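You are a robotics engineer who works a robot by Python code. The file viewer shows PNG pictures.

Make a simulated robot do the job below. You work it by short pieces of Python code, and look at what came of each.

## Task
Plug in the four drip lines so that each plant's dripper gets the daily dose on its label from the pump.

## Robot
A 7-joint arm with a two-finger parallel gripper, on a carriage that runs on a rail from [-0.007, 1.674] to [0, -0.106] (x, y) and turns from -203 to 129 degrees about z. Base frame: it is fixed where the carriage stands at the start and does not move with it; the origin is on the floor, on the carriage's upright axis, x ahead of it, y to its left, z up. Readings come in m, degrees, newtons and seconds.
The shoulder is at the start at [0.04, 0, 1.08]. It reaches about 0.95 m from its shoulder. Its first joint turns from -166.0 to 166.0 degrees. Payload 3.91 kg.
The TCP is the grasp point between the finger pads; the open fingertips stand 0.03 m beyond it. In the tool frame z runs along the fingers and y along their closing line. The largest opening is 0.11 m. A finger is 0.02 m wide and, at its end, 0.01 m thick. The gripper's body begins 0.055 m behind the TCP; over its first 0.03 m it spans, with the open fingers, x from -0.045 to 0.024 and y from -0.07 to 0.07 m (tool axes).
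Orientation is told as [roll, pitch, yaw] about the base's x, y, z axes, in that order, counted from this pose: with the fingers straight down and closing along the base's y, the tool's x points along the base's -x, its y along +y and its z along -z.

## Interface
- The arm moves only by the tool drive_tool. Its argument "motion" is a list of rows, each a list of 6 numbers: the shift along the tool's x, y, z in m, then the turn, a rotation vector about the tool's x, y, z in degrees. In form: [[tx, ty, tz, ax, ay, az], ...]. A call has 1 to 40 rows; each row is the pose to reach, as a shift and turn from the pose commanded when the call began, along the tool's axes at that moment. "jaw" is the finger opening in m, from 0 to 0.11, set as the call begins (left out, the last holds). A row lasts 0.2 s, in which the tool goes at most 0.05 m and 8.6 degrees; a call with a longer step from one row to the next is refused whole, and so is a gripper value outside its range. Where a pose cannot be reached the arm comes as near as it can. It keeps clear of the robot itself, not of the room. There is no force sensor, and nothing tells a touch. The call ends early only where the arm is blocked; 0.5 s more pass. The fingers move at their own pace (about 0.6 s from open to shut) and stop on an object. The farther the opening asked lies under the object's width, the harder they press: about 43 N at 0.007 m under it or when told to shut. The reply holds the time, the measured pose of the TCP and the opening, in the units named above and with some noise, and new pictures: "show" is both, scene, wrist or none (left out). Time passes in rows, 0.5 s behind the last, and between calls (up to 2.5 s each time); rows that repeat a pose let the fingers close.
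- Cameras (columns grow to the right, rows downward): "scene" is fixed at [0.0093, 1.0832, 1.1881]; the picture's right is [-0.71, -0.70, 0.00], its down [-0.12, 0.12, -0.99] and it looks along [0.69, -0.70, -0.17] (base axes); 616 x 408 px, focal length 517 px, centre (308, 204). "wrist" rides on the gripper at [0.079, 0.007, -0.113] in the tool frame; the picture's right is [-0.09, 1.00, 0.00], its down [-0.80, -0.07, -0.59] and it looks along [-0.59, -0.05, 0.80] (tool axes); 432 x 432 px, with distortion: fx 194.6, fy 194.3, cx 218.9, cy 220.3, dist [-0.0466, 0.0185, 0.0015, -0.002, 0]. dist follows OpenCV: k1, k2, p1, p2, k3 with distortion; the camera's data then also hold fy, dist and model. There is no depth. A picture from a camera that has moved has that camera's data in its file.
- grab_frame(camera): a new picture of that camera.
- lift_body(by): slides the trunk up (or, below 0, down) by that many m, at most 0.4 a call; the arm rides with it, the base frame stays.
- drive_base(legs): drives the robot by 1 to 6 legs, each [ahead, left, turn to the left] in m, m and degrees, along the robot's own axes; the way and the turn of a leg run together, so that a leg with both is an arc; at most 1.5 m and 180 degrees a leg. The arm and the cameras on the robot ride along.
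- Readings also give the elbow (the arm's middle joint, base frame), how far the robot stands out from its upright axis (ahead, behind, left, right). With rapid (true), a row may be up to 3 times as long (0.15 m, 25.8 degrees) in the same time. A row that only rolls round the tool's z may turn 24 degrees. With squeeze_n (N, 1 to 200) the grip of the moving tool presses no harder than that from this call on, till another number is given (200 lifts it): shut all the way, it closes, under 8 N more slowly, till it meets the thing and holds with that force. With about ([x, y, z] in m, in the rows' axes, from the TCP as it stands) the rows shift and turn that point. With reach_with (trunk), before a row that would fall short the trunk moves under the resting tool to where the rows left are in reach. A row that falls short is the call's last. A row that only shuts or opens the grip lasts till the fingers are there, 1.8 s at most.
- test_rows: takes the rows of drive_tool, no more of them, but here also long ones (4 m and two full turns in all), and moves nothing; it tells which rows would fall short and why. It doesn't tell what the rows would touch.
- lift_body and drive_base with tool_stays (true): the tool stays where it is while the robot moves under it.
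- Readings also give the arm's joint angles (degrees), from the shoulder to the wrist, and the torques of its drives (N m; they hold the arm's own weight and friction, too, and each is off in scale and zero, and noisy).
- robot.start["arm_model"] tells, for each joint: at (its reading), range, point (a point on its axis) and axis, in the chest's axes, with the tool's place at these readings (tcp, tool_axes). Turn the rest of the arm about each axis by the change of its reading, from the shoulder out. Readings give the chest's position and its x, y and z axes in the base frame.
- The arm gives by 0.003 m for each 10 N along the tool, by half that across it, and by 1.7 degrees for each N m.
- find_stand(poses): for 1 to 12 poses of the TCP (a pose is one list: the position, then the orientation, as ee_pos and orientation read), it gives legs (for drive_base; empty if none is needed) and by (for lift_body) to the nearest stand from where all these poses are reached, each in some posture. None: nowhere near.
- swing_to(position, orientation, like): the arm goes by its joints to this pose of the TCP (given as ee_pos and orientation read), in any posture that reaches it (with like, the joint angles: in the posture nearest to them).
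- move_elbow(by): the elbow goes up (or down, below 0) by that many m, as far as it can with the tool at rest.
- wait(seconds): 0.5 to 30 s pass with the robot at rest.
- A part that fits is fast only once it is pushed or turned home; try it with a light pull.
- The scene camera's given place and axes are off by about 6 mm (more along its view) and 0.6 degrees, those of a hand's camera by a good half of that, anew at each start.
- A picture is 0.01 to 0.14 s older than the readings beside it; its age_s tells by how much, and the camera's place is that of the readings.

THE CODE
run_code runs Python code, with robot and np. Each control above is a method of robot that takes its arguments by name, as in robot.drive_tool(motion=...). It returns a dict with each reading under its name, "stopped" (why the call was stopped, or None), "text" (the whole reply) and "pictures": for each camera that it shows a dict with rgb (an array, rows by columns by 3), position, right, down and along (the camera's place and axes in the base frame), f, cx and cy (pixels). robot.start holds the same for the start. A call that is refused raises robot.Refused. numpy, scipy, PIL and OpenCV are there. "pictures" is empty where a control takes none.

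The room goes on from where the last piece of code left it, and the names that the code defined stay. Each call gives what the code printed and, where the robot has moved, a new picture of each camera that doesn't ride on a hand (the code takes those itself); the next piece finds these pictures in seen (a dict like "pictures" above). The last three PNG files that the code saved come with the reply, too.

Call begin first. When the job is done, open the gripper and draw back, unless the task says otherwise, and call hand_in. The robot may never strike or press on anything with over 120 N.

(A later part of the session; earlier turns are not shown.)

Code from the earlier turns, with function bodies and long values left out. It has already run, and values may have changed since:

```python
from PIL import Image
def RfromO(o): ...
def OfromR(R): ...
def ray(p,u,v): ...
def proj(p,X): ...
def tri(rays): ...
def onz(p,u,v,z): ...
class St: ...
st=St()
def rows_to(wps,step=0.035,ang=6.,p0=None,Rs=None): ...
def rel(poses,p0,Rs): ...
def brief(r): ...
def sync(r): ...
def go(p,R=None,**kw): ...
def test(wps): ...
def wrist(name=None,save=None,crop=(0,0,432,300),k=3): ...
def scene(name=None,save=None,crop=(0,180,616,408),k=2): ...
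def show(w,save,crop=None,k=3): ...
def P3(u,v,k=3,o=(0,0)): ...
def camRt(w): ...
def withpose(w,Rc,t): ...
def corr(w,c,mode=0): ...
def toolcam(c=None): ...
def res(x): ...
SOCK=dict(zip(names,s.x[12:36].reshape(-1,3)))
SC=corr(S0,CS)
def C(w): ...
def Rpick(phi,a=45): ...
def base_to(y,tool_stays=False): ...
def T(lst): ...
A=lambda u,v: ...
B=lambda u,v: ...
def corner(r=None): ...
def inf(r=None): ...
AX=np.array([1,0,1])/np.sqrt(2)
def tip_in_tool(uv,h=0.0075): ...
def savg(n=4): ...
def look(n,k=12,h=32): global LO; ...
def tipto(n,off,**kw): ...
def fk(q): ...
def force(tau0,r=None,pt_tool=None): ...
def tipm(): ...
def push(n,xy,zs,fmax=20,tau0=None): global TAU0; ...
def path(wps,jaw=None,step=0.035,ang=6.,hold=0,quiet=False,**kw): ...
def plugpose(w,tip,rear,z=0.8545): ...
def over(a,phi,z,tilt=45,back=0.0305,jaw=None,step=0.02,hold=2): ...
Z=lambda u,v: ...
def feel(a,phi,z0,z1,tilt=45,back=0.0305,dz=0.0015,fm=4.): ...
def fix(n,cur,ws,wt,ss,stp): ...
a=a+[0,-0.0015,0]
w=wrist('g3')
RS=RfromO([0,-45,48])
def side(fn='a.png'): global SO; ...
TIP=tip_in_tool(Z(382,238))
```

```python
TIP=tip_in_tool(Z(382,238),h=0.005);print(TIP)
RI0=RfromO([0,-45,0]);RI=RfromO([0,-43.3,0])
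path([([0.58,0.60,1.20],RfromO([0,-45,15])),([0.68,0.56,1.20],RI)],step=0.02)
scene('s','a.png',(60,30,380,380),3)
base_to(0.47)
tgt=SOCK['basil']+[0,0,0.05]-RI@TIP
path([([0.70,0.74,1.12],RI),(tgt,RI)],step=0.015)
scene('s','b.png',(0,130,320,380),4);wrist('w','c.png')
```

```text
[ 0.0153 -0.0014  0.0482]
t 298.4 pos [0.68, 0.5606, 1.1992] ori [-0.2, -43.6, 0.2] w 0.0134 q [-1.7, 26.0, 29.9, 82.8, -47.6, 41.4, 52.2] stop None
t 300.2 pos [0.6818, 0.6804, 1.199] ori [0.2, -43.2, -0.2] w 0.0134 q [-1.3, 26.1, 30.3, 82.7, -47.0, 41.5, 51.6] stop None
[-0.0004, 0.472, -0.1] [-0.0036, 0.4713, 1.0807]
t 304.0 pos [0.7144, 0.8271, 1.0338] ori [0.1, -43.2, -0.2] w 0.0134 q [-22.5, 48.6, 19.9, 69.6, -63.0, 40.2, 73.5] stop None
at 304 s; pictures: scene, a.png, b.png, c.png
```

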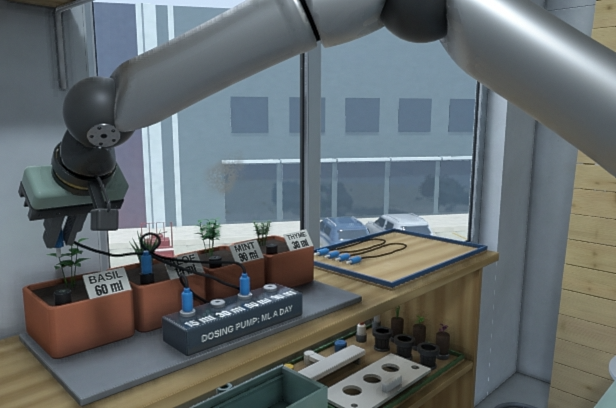

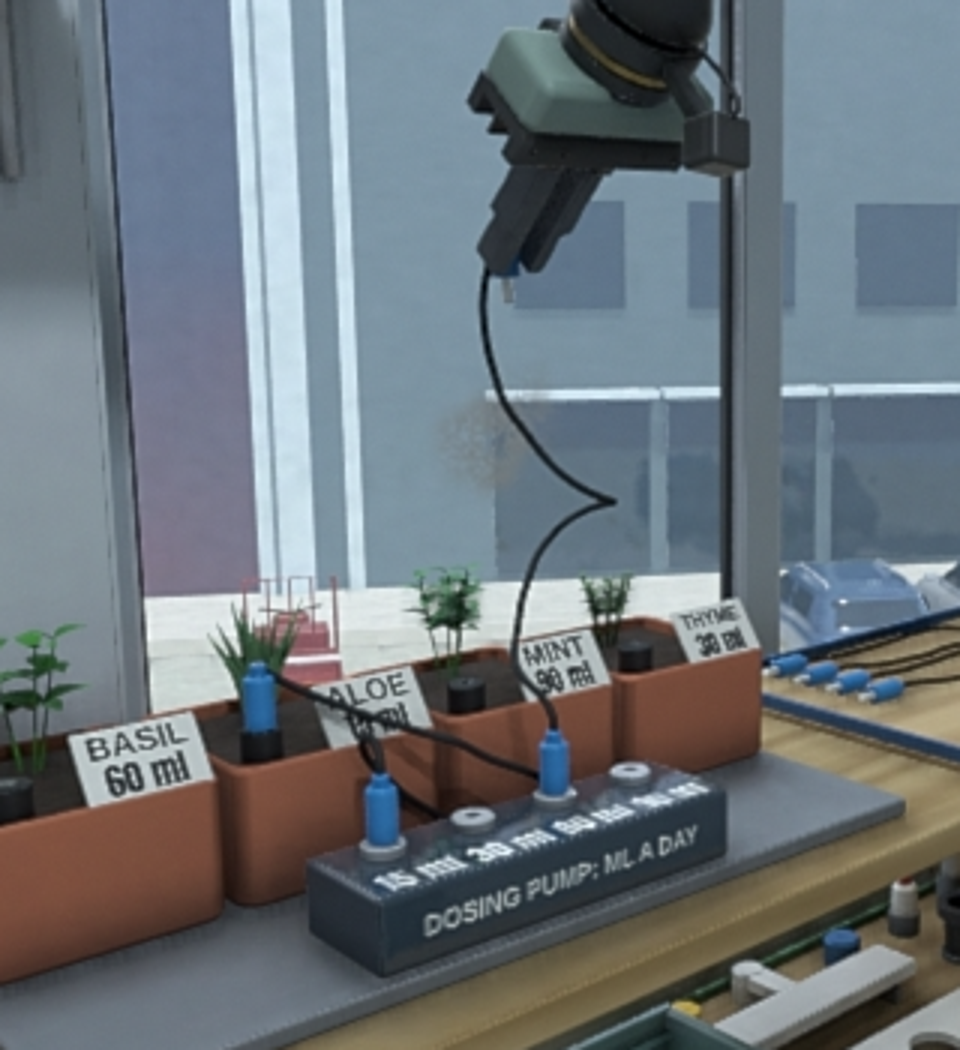

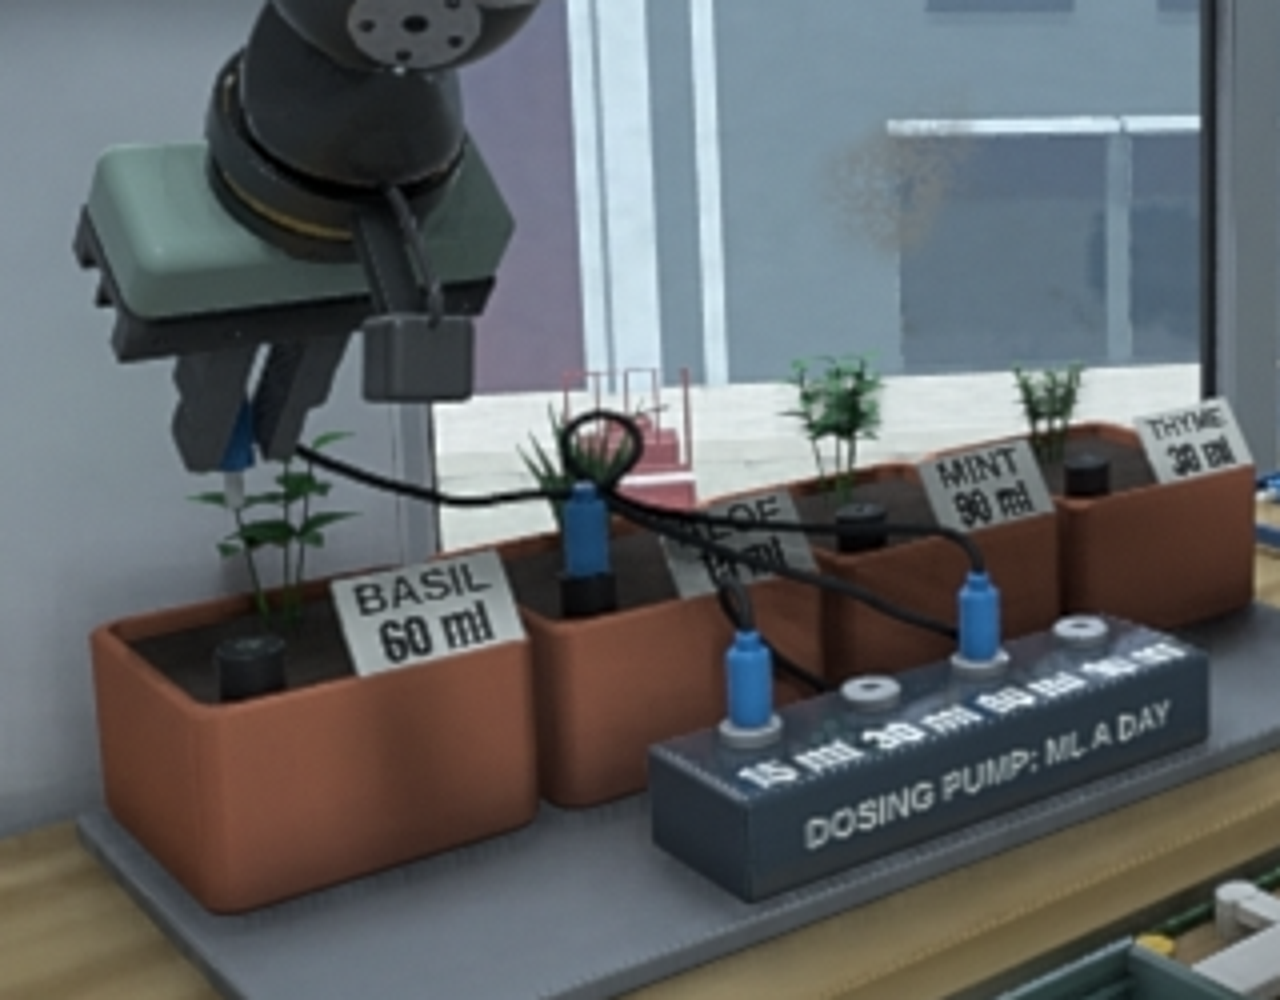

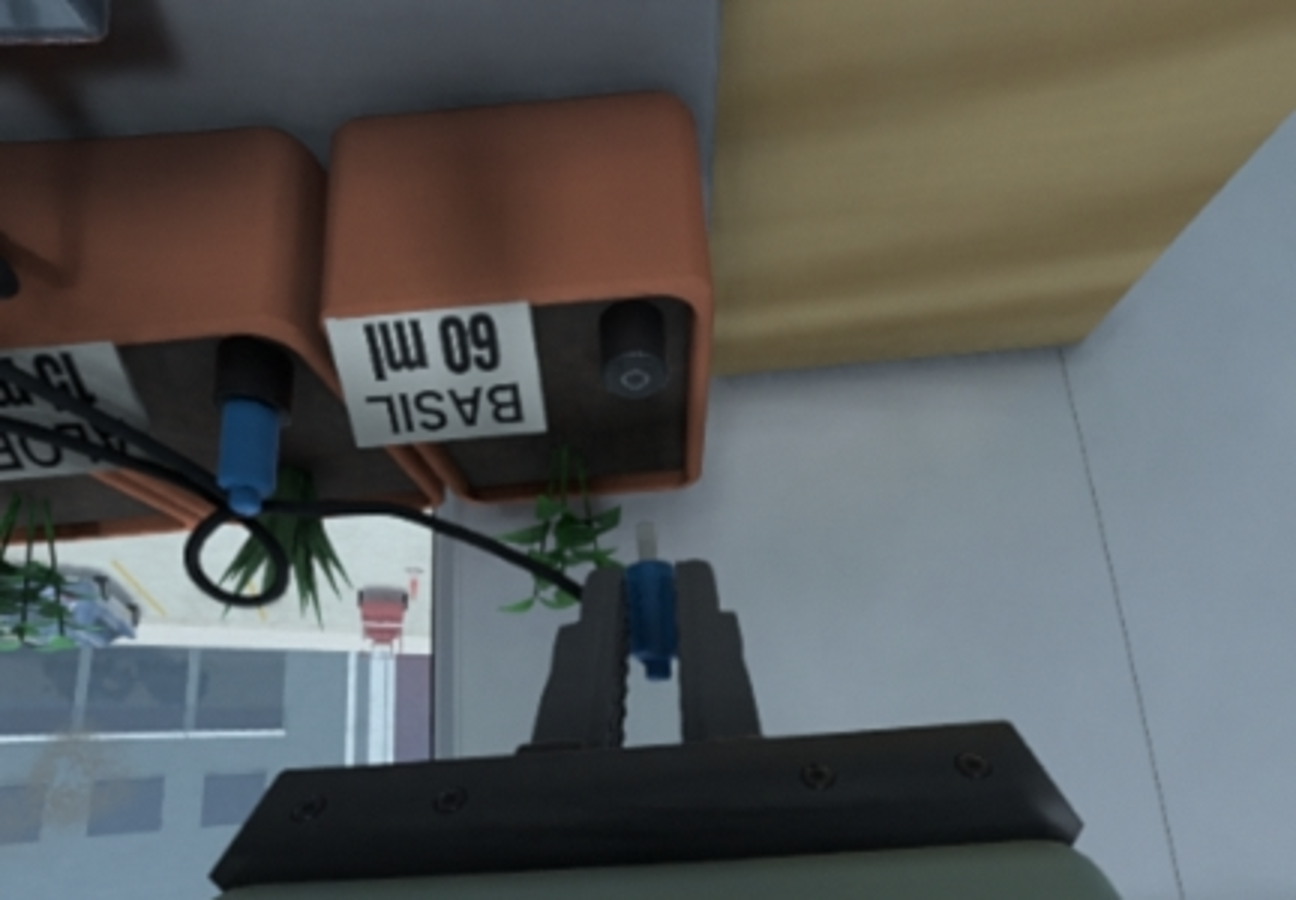

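```python
path([([0.70,0.74,1.12],RI),([0.65,0.60,1.22],RI)],step=0.015)
scene('s','a.png',(60,0,380,380),3)
path([([0.62,0.58,1.30],RI)],step=0.01,hold=5)
scene('s','b.png',(60,0,380,380),3);wrist('w','c.png');inf()
```

```text
t 308.6 pos [0.6476, 0.6004, 1.2177] ori [0.2, -43.2, -0.2] w 0.0134 q [10.8, 16.6, 32.4, 92.6, -36.5, 35.8, 40.2] stop None
t 311.6 pos [0.618, 0.58, 1.301] ori [0.2, -43.2, -0.2] w 0.0134 q [16.7, 9.6, 35.4, 88.2, -24.3, 43.9, 28.0] stop None
corner [0.6458 0.58   1.286 ] dev mm [-2.  0.  1.] ori [0.2, -43.2, -0.2] w 0.0134 tau [0.68, -9.28, 1.11, -13.42, -0.53, -1.03, 0.14]
at 312 s; pictures: scene, a.png, b.png, c.png
```

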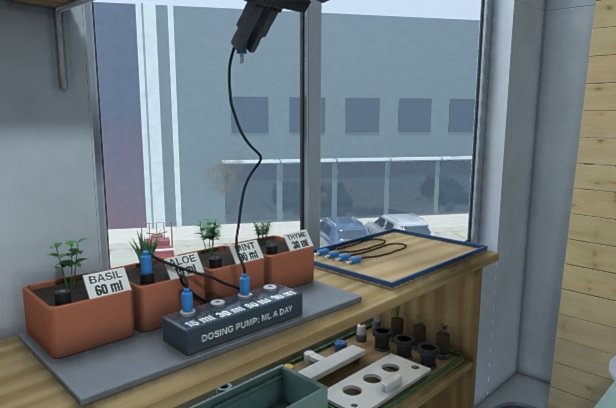

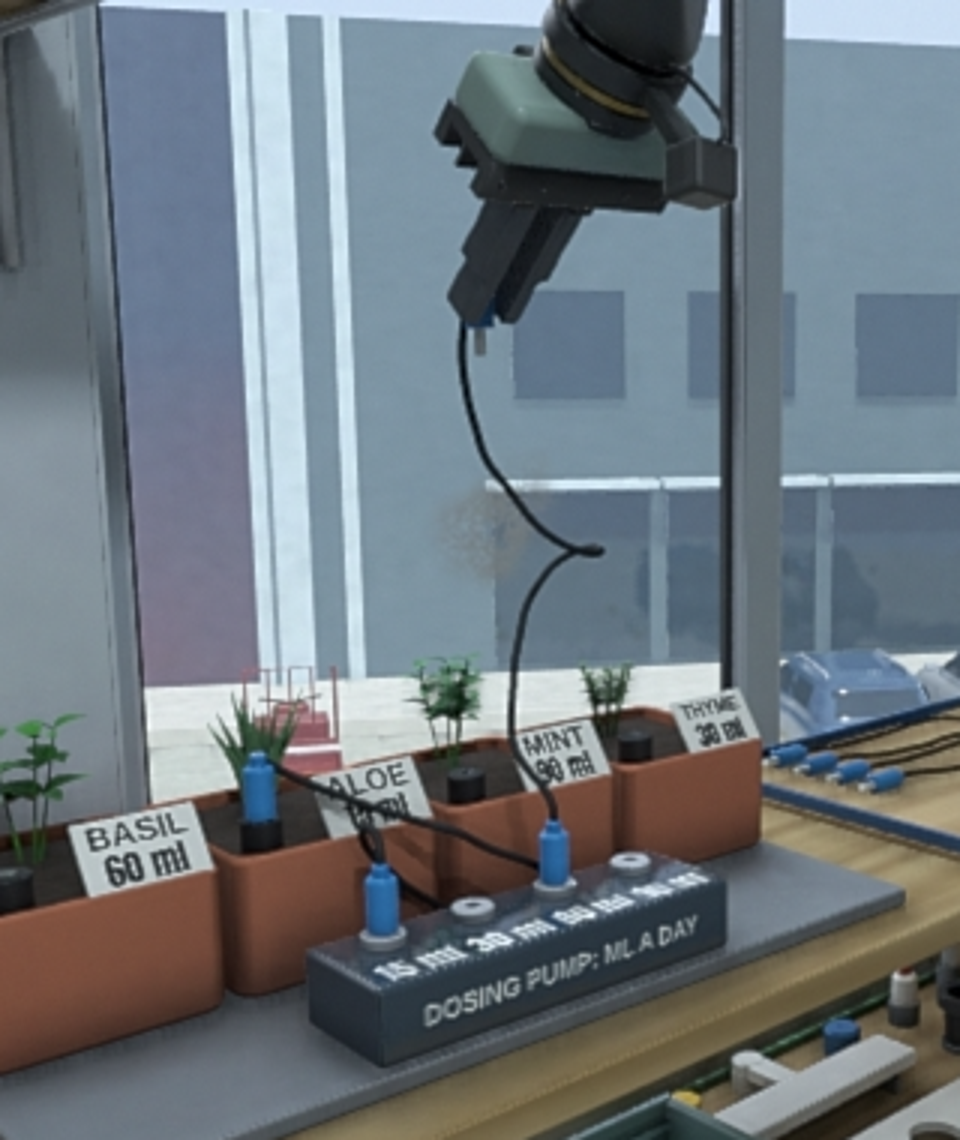

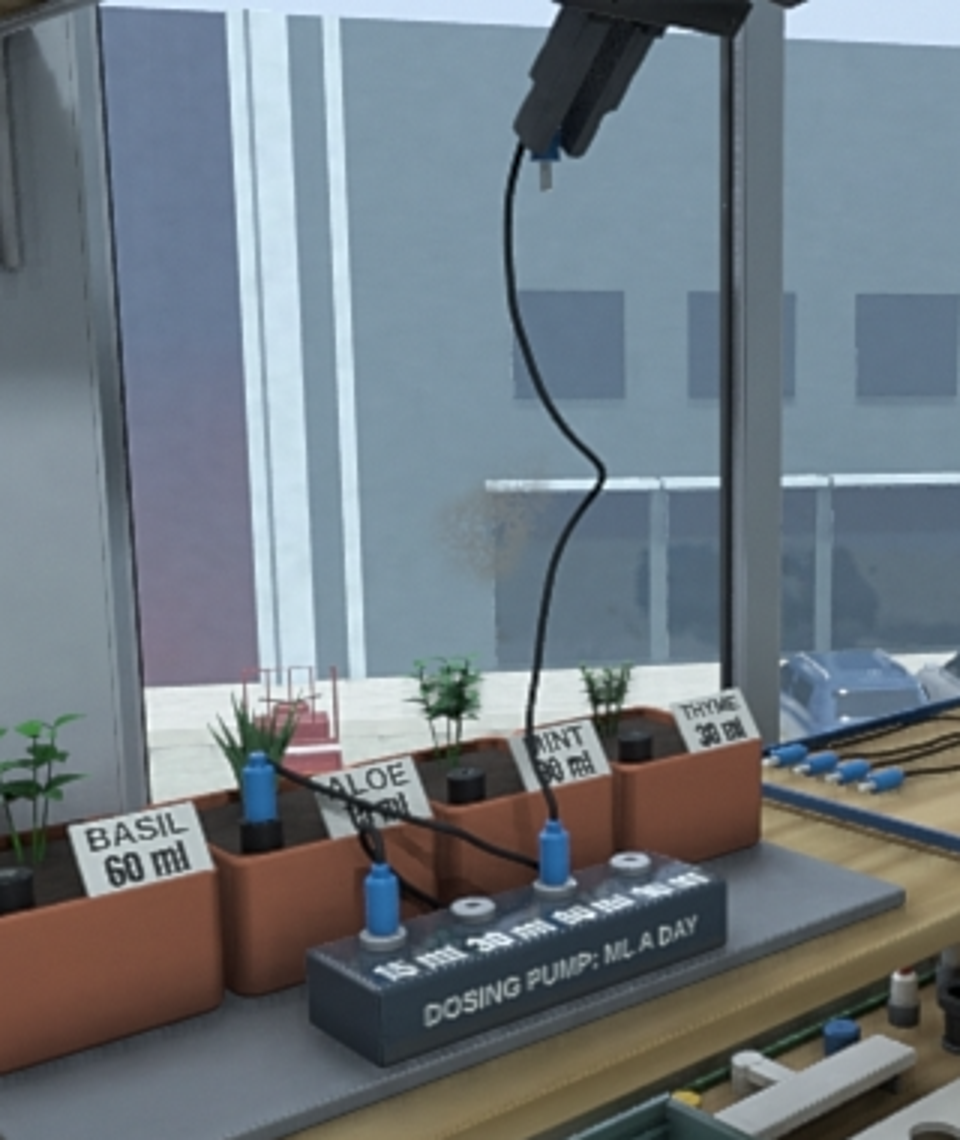

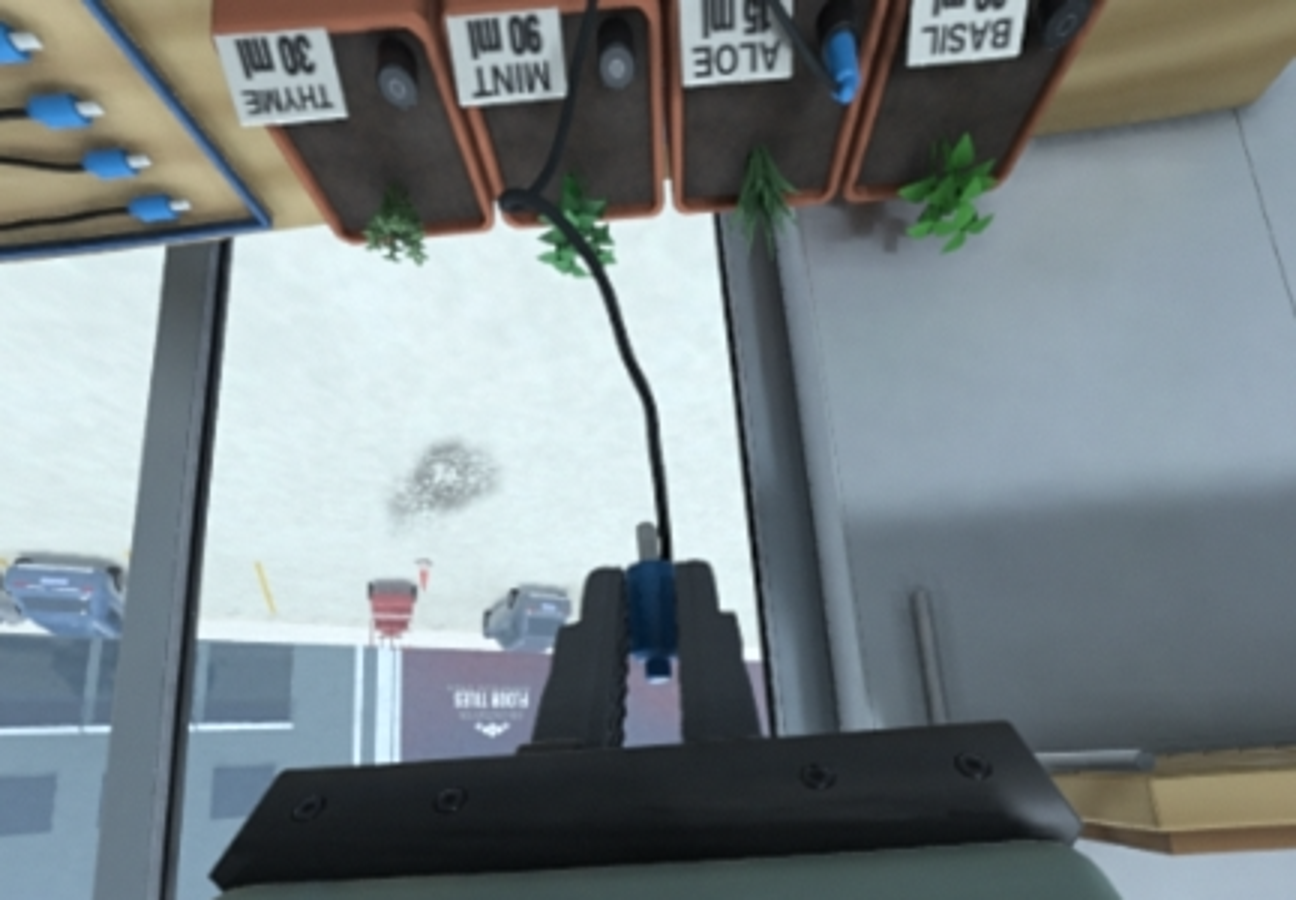

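```python
t0=np.array(st.last['joint torques'])
for z in (1.312,1.322,1.33):
    go([0.62,0.58,z],RI,step=0.005,hold=3,quiet=True);F=force(t0);print(z,F.round(1),st.last['ee_pos'])
    if F[2]<-2.5: break
scene('s','a.png',(60,0,380,380),3)
go([0.62,0.58,1.25],RI,step=0.01,hold=3)
scene('s','b.png',(60,0,380,380),3);wrist('w','c.png')
```

```text
1.312 [-0.2 -0.1  0.1] [0.6192, 0.5804, 1.3111]
1.322 [-0.4 -0.   0.3] [0.6181, 0.5805, 1.3218]
1.33 [ 0.3  0.1 -0.3] [0.6178, 0.5824, 1.3291]
t 317.8 pos [0.6177, 0.5812, 1.2487] ori [0.2, -43.2, -0.2] w 0.0134 q [15.0, 10.1, 33.0, 95.6, -27.7, 36.4, 32.4] stop None
at 318 s; pictures: scene, a.png, b.png, c.png
```

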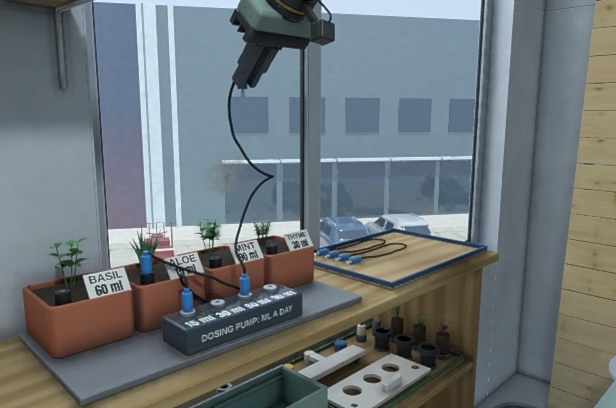

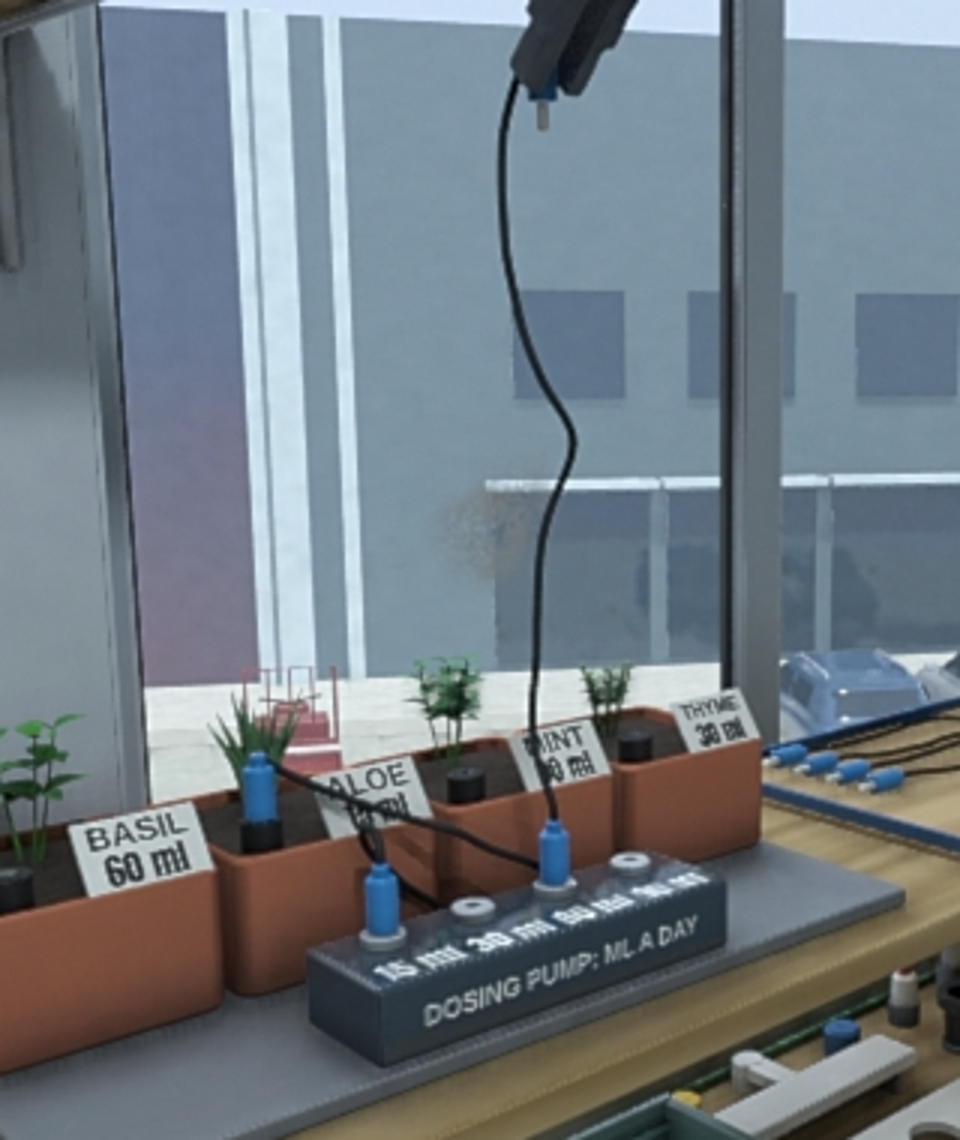

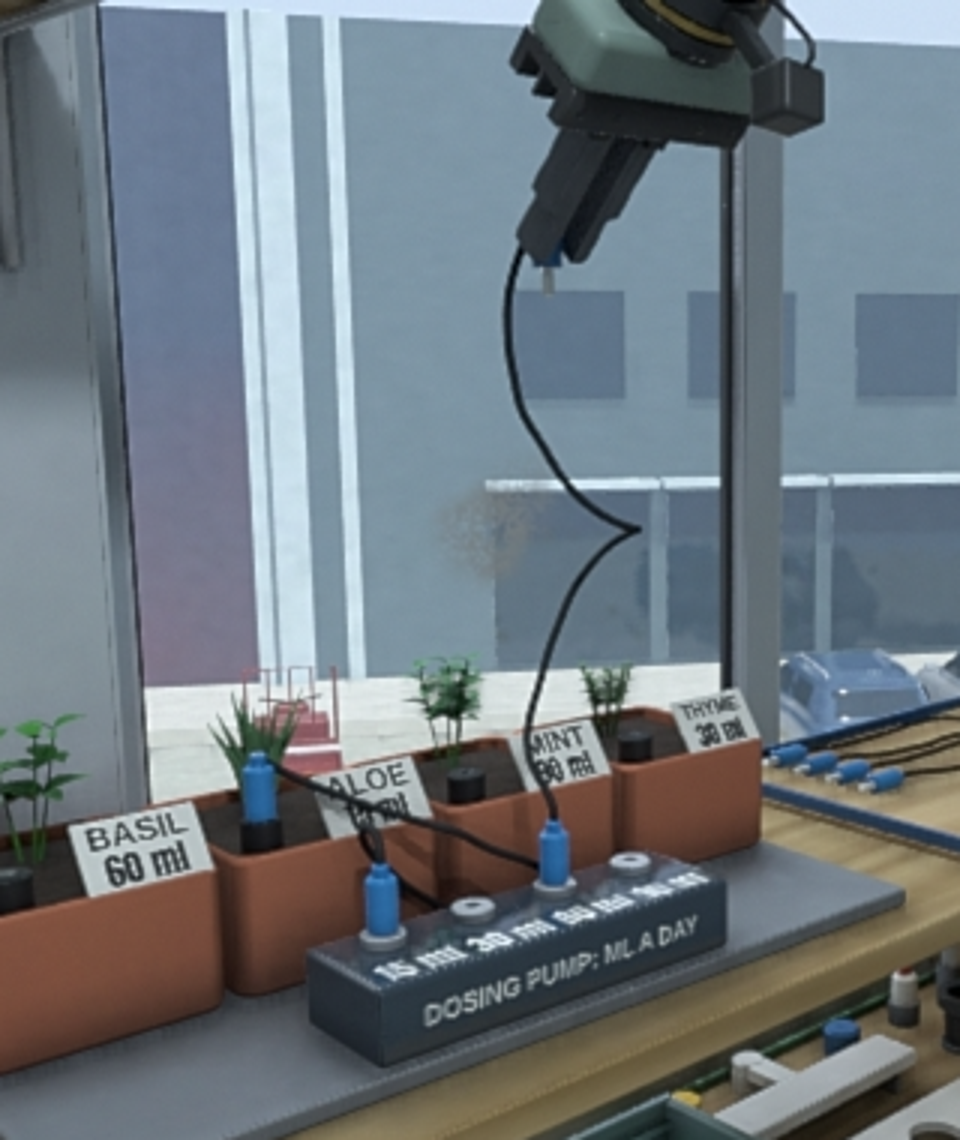

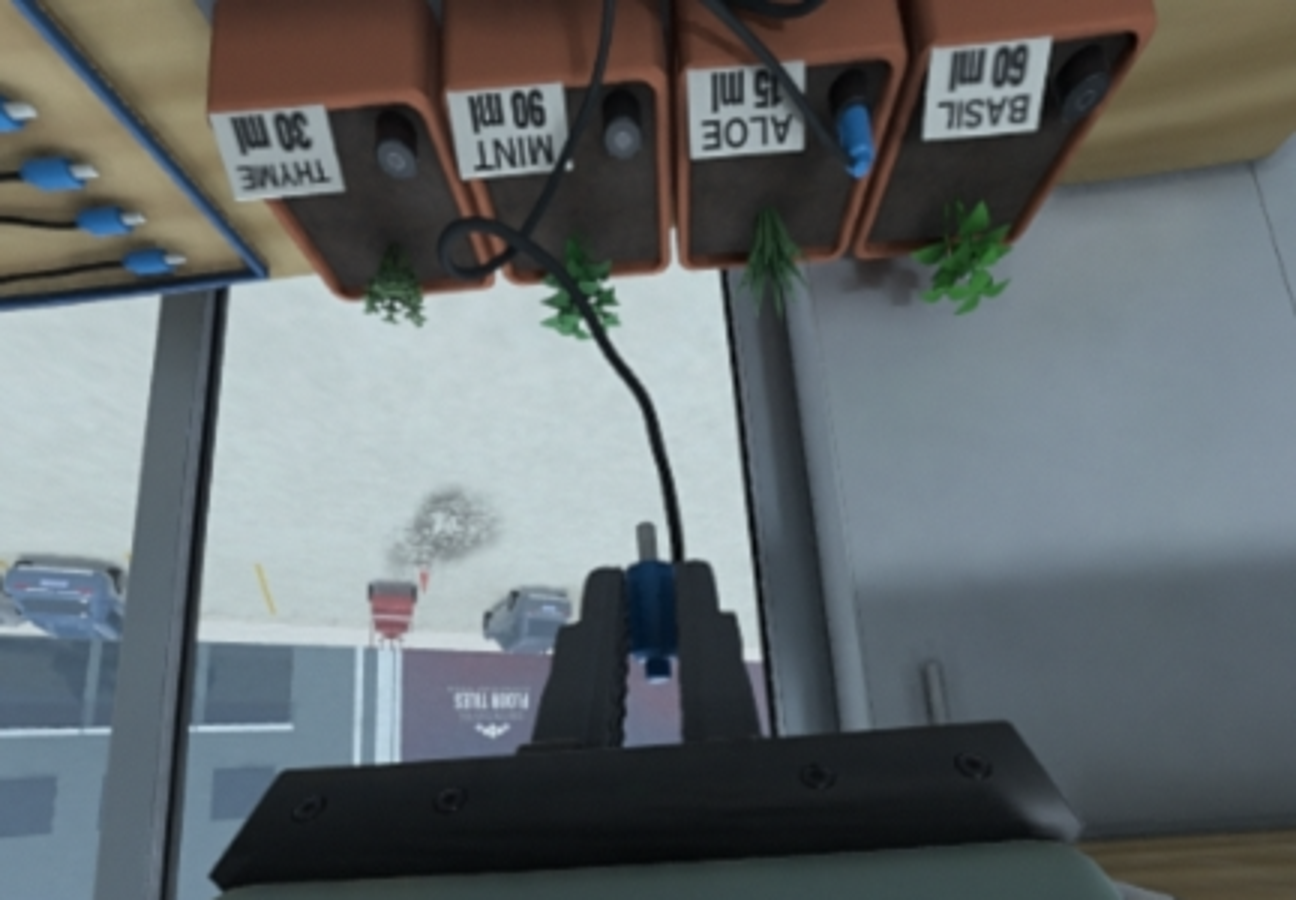

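```python
path([([0.58,0.48,1.26],RfromO([0,-20,50])),([0.58,0.46,1.28],RfromO([0,30,100]))],step=0.015,ang=5,hold=5)
scene('s','a.png',(130,0,450,380),3)
```

```text
t 323.9 pos [0.5786, 0.4598, 1.279] ori [0.1, 30.1, 99.9] w 0.0134 q [19.9, 25.9, 46.3, 69.7, -48.0, 98.0, -79.6] stop None
at 324 s; pictures: scene, a.png
```

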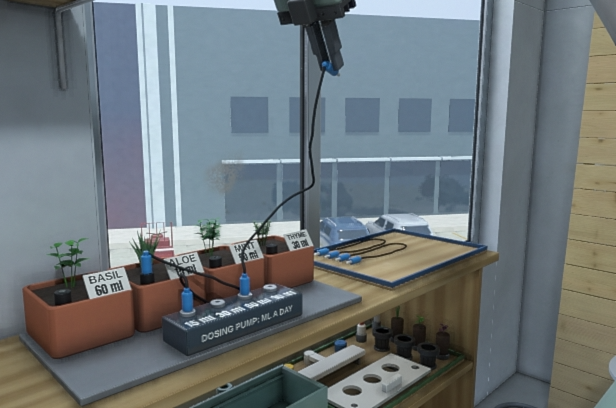

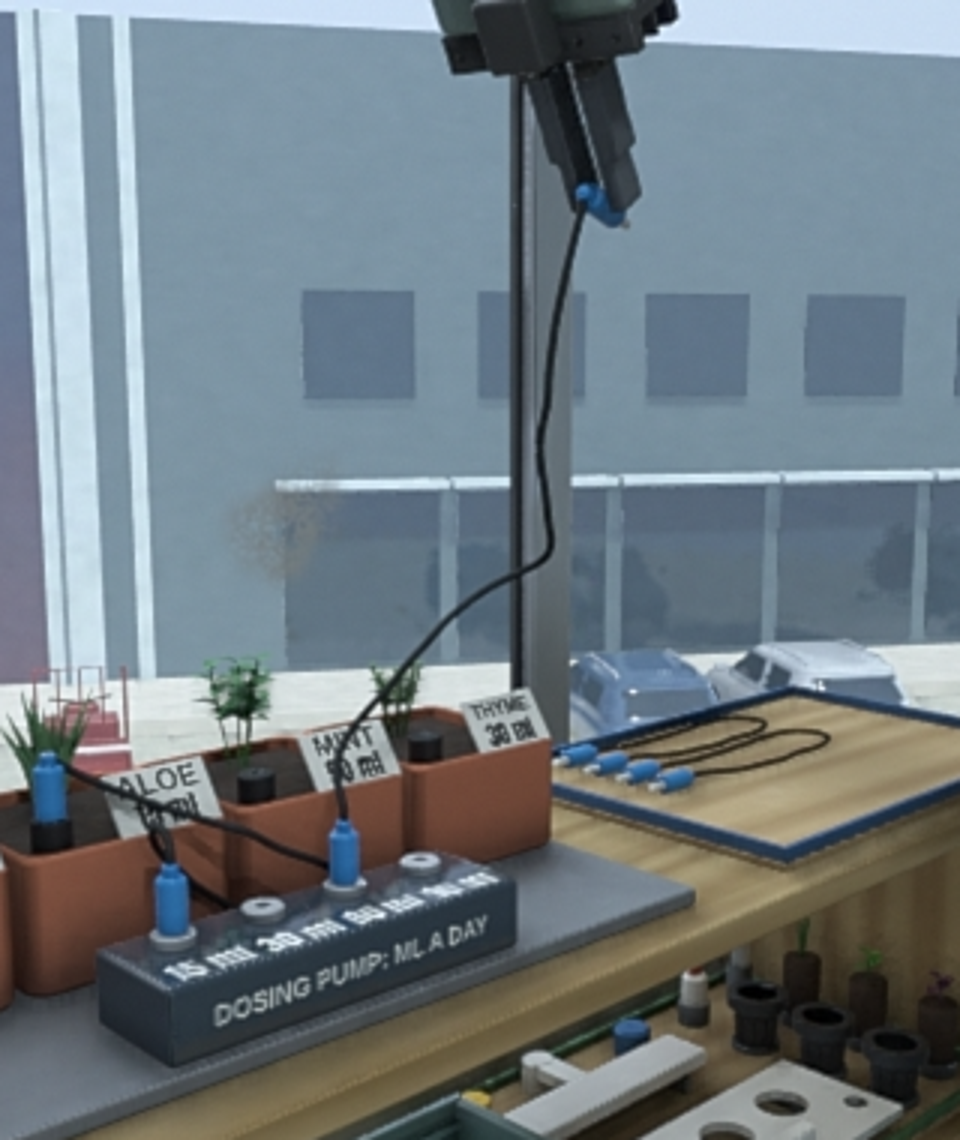

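```python
path([([0.60,0.54,1.31],RfromO([0,30,0]))],step=0.015,ang=6,hold=2)
scene('s','a.png',(130,0,450,380),3)
path([([0.60,0.58,1.32],RI)],step=0.015,ang=6,hold=2)
path([([0.61,0.68,1.20],RI)],step=0.015,ang=6,hold=2)
scene('s','b.png',(60,0,380,380),3);wrist('w','c.png')
```

```text
STOPPED time_s: 326.0
ee_pos: [0.5865, 0.4909, 1.2916]
orientation: [0.0, 30.0, 63.3]
width: 0.0134
joint angles: [-21.0, 38.3, -26.0, 42.0, -12.4, 115.3, -69.1]
joint torques: [0.89, -16.62, -2.73, -10.61, -0.95, 0.22, 0.18]
elbow: [0.2904, 0.5515, 1.3557]
out of reach, approached as far as the arm can: row 7 (row 7: joint 6 at its end (1 is at the shoulder); short by 0.003 m and 4.0 degrees)
joints allow a turn about the tool's z of: [250.0, -100.0]
trunk travel left (down, up): [-0.525, 0.065]
robot x, y, heading: [-0.0046, 0.4703, -0.1]
stands out: [0.682, 0.209, 1.413, 0.788]
chest position: [-0.0036, 0.4716, 1.0804]
chest axes: [[1.0, 0.0017, 0.0], [-0.0017, 1.0, 0.0002], [0.0, -0.0002, 1.0]]
Traceback (most recent call last):
  File "code63", line 2, in <module>
    path([([0.60,0.54,1.31],RfromO([0,30,0]))],step=0.015,ang=6,hold=2)
    ~~~~^^^^^^^^^^^^^^^^^^^^^^^^^^^^^^^^^^^^^^^^^^^^^^^^^^^^^^^^^^^^^^^
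  File "code28", line 10, in path
    print('STOPPED',r['text']); sync(r); raise RuntimeError('stopped')
                                         ^^^^^^^^^^^^^^^^^^^^^^^^^^^^^
RuntimeError: stopped
at 326 s; pictures: scene
```

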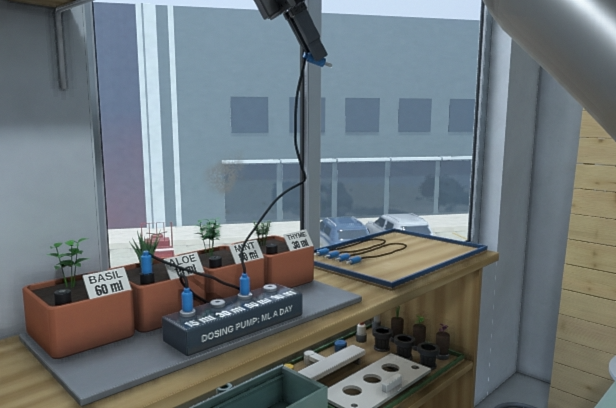

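```python
path([([0.57,0.50,1.27],RfromO([0,10,40])),([0.57,0.52,1.27],RfromO([0,5,-70]))],step=0.015,ang=7,hold=1)
scene('s','a.png',(130,0,450,380),3)
path([([0.60,0.68,1.20],RfromO([0,5,-70])),([0.63,0.84,1.06],RfromO([0,5,-70]))],step=0.015,hold=1)
scene('s','b.png',(0,60,320,380),3)
```

```text
t 330.7 pos [0.5699, 0.5199, 1.2691] ori [-0.2, 5.1, -69.8] w 0.0134 q [-31.1, 28.2, -47.2, 63.9, 24.8, 98.5, 60.1] stop None
t 336.6 pos [0.6303, 0.8397, 1.0597] ori [-0.1, 5.1, -69.7] w 0.0134 q [-42.7, 58.4, -36.8, 41.9, 35.9, 86.5, 88.6] stop None
at 337 s; pictures: scene, a.png, b.png
```

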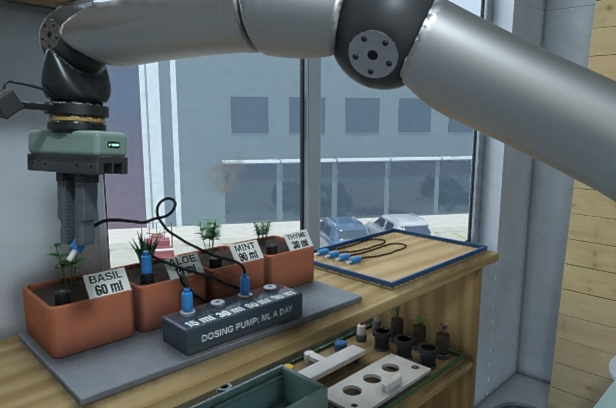

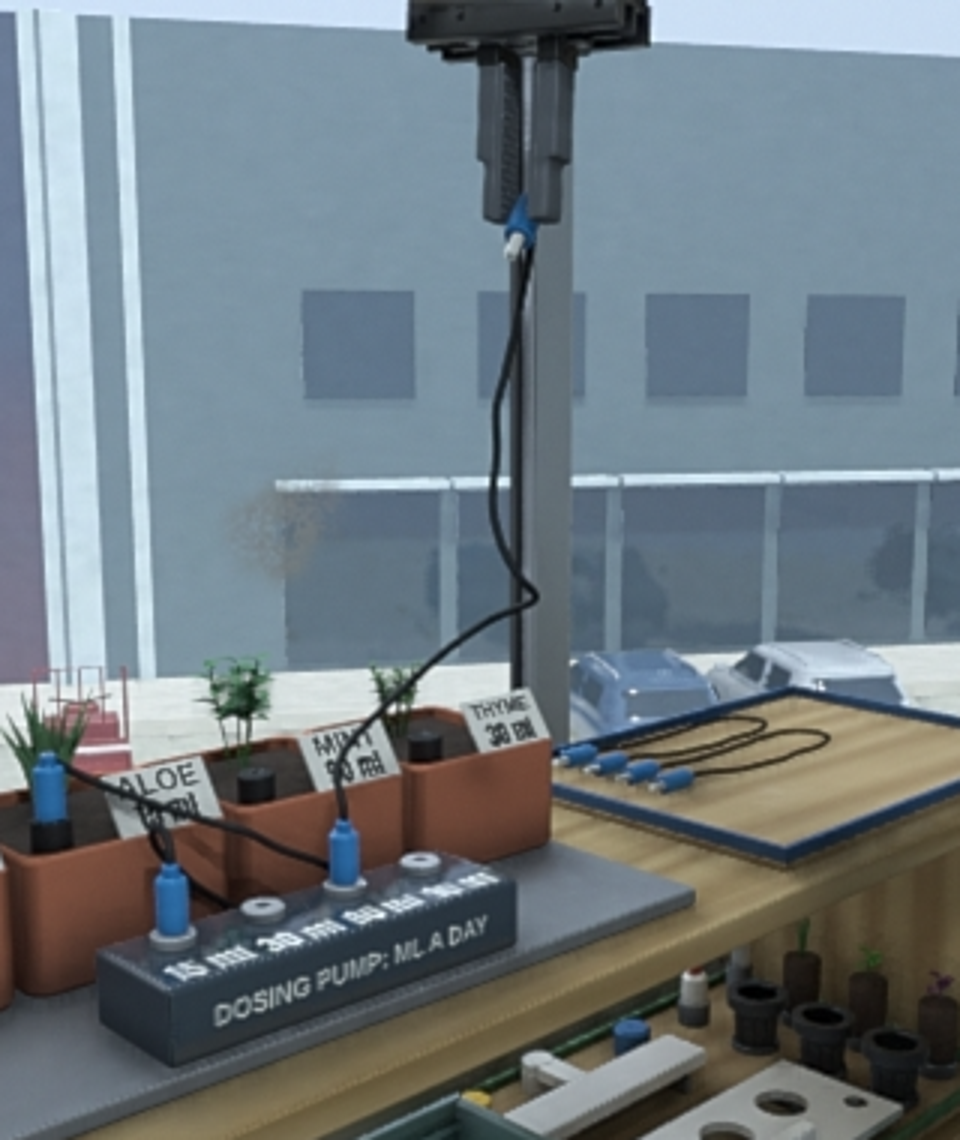

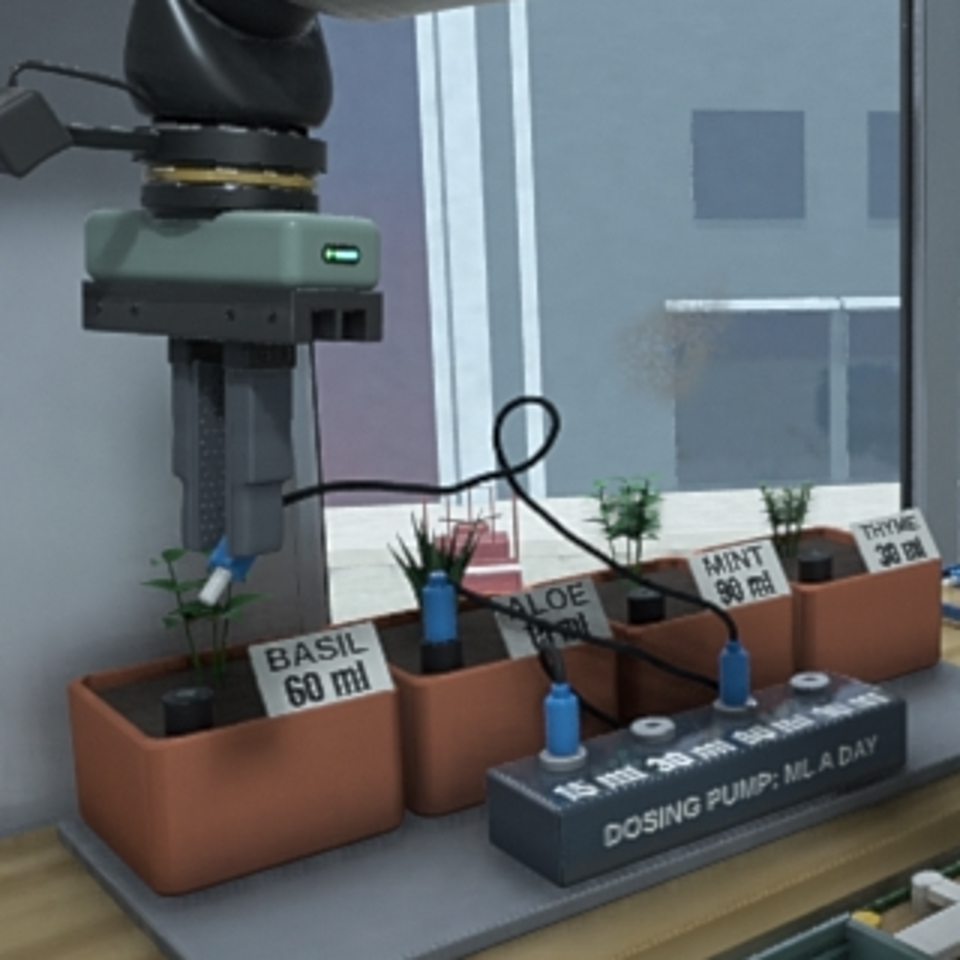

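```python
path([([0.64,0.85,1.03],RI)],step=0.015,ang=6)
tipto('basil',[-20,0,35],step=0.012);tipto('basil',[-1,0,6],step=0.008,hold=2)
scene('s','a.png',(0,130,320,380),4);wrist('w','b.png');look('basil')
```

```text
t 341.2 pos [0.6398, 0.8491, 1.0313] ori [-0.1, -43.6, -0.1] w 0.0134 q [-66.6, 48.1, -44.4, 83.3, 7.3, 23.3, 37.8] stop None
tip [0.735  0.8254 0.9437] tip-sock mm [-1.5 -0.7  5.7] cmd [-1.  0.  6.]
pred wrist: sock [296. 215.] tip [286. 261.]  scene: sock [931. 612.] tip [941. 551.]
at 344 s; pictures: scene, a.png, b.png, look.png
```

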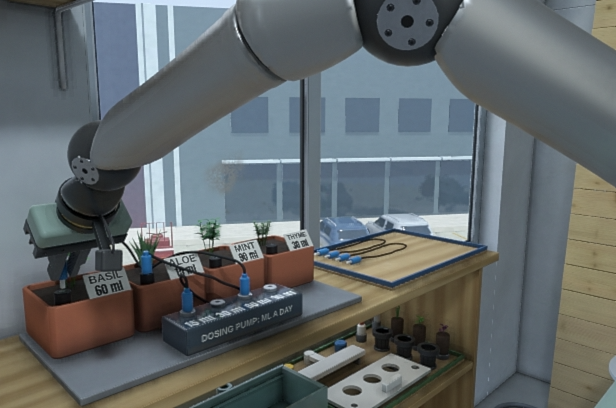

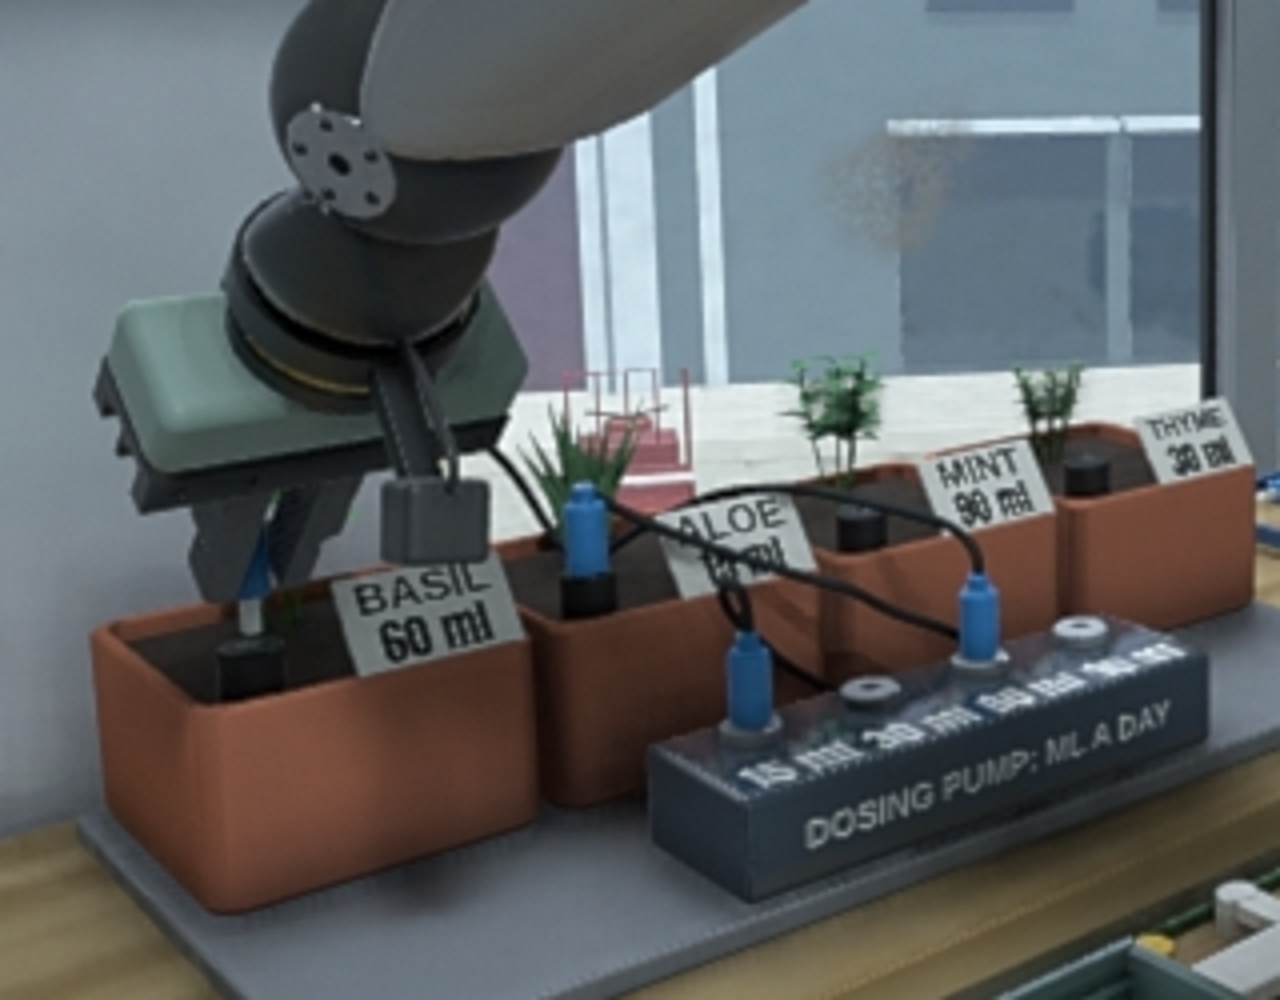

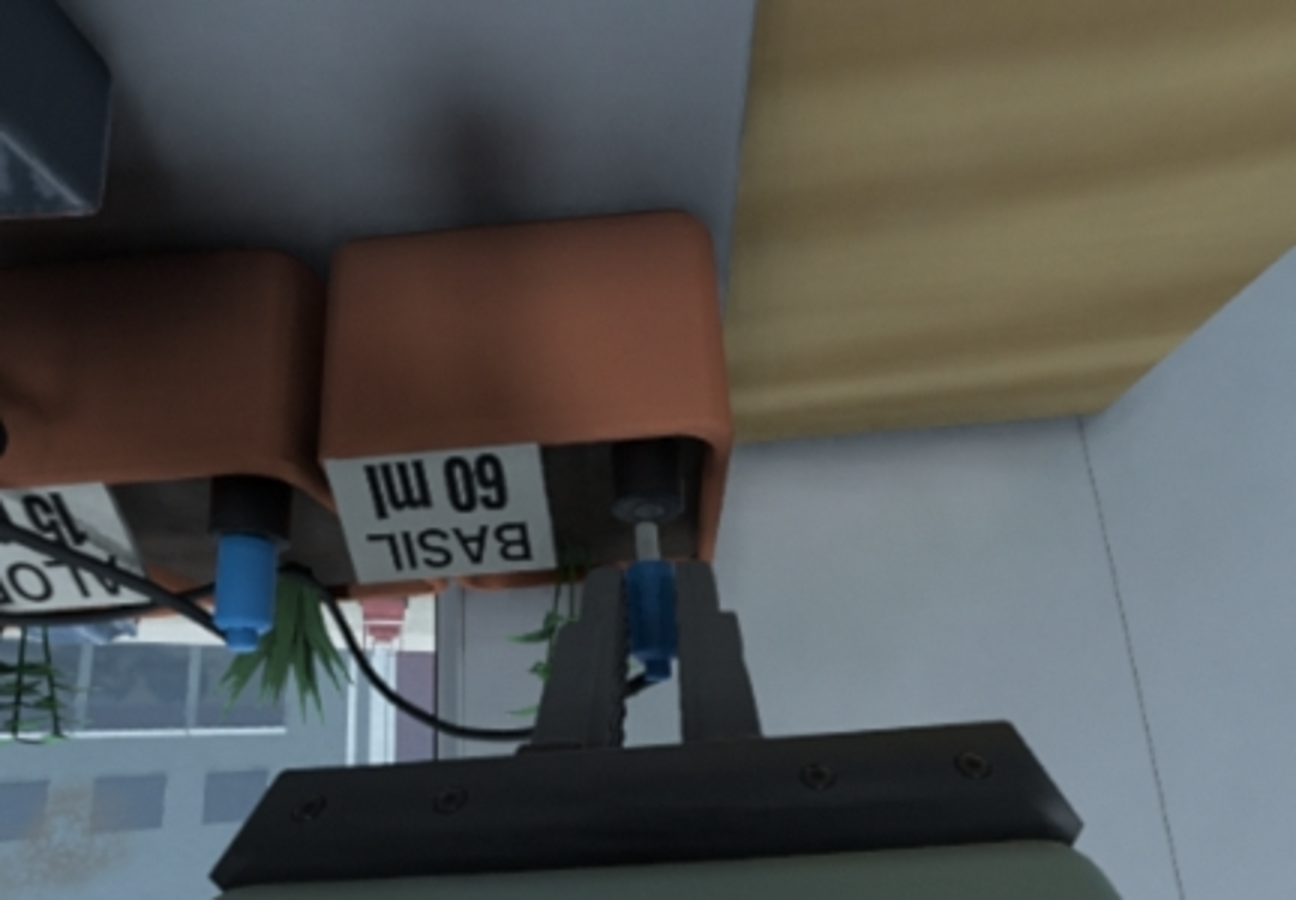

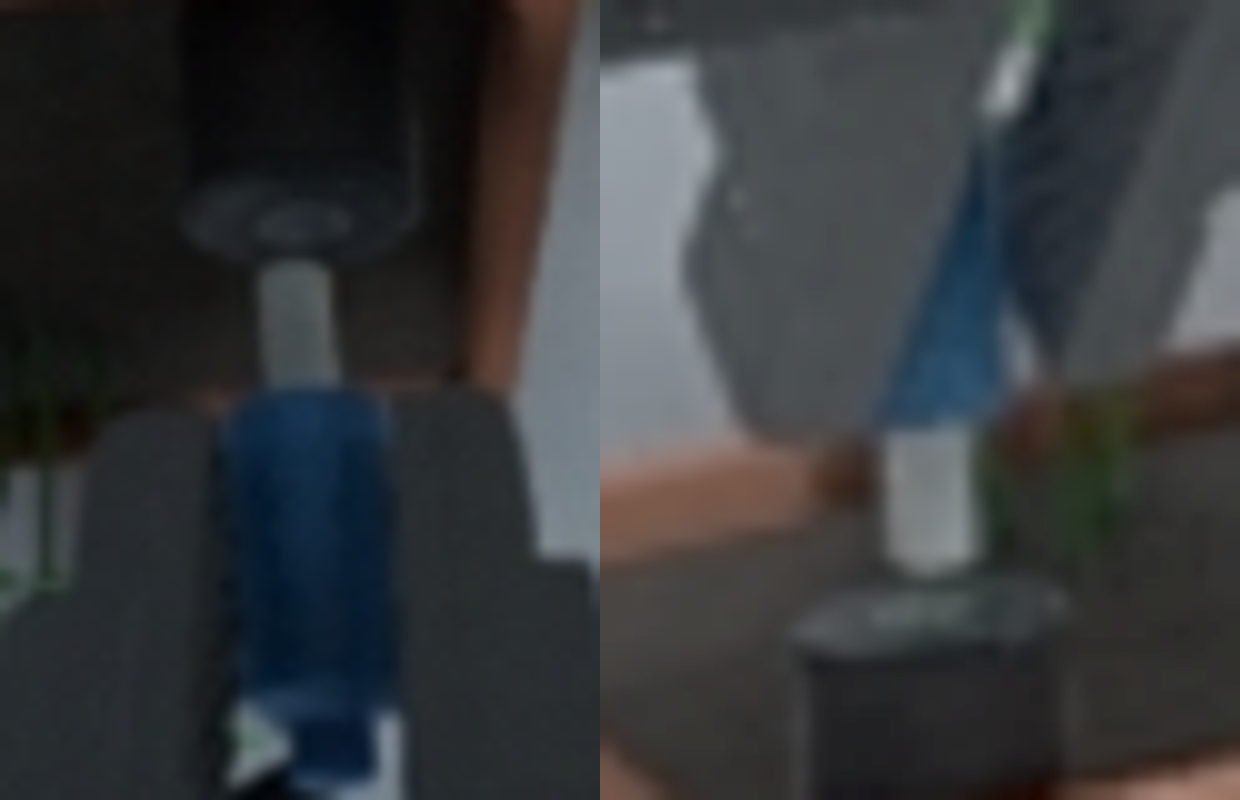

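```python
xy=(-1.3,0.7)
tipto('basil',[xy[0],xy[1],3],hold=1)
push('basil',xy,[1,-1,-3,-5,-7],fmax=7);look('basil')
```

```text
1 tip [-1.9 -0.7  0. ] F [-0.7 -0.5  0.9] [0.0, -43.5, -0.1] 0.0134
-1 tip [-1.6  0.6 -0.6] F [-0.4 -0.3  1.1] [0.0, -43.5, -0.1] 0.0134
-3 tip [-2.6 -0.3 -2.2] F [ 0.4 -0.2  2.3] [-0.1, -43.6, -0.1] 0.0134
-5 tip [-2.1  0.4 -4.5] F [-0.3  0.6  3.9] [0.0, -43.6, -0.1] 0.0134
-7 tip [-2.   1.  -6.9] F [0.3 1.1 3. ] [0.1, -43.5, -0.1] 0.0134
tip [0.7345 0.8271 0.9311] tip-sock mm [-2.   1.  -6.9] cmd [-1.3  0.7 -7. ]
pred wrist: sock [294. 345.] tip [286. 261.]  scene: sock [931. 612.] tip [935. 696.]
at 347 s; pictures: scene, look.png
```

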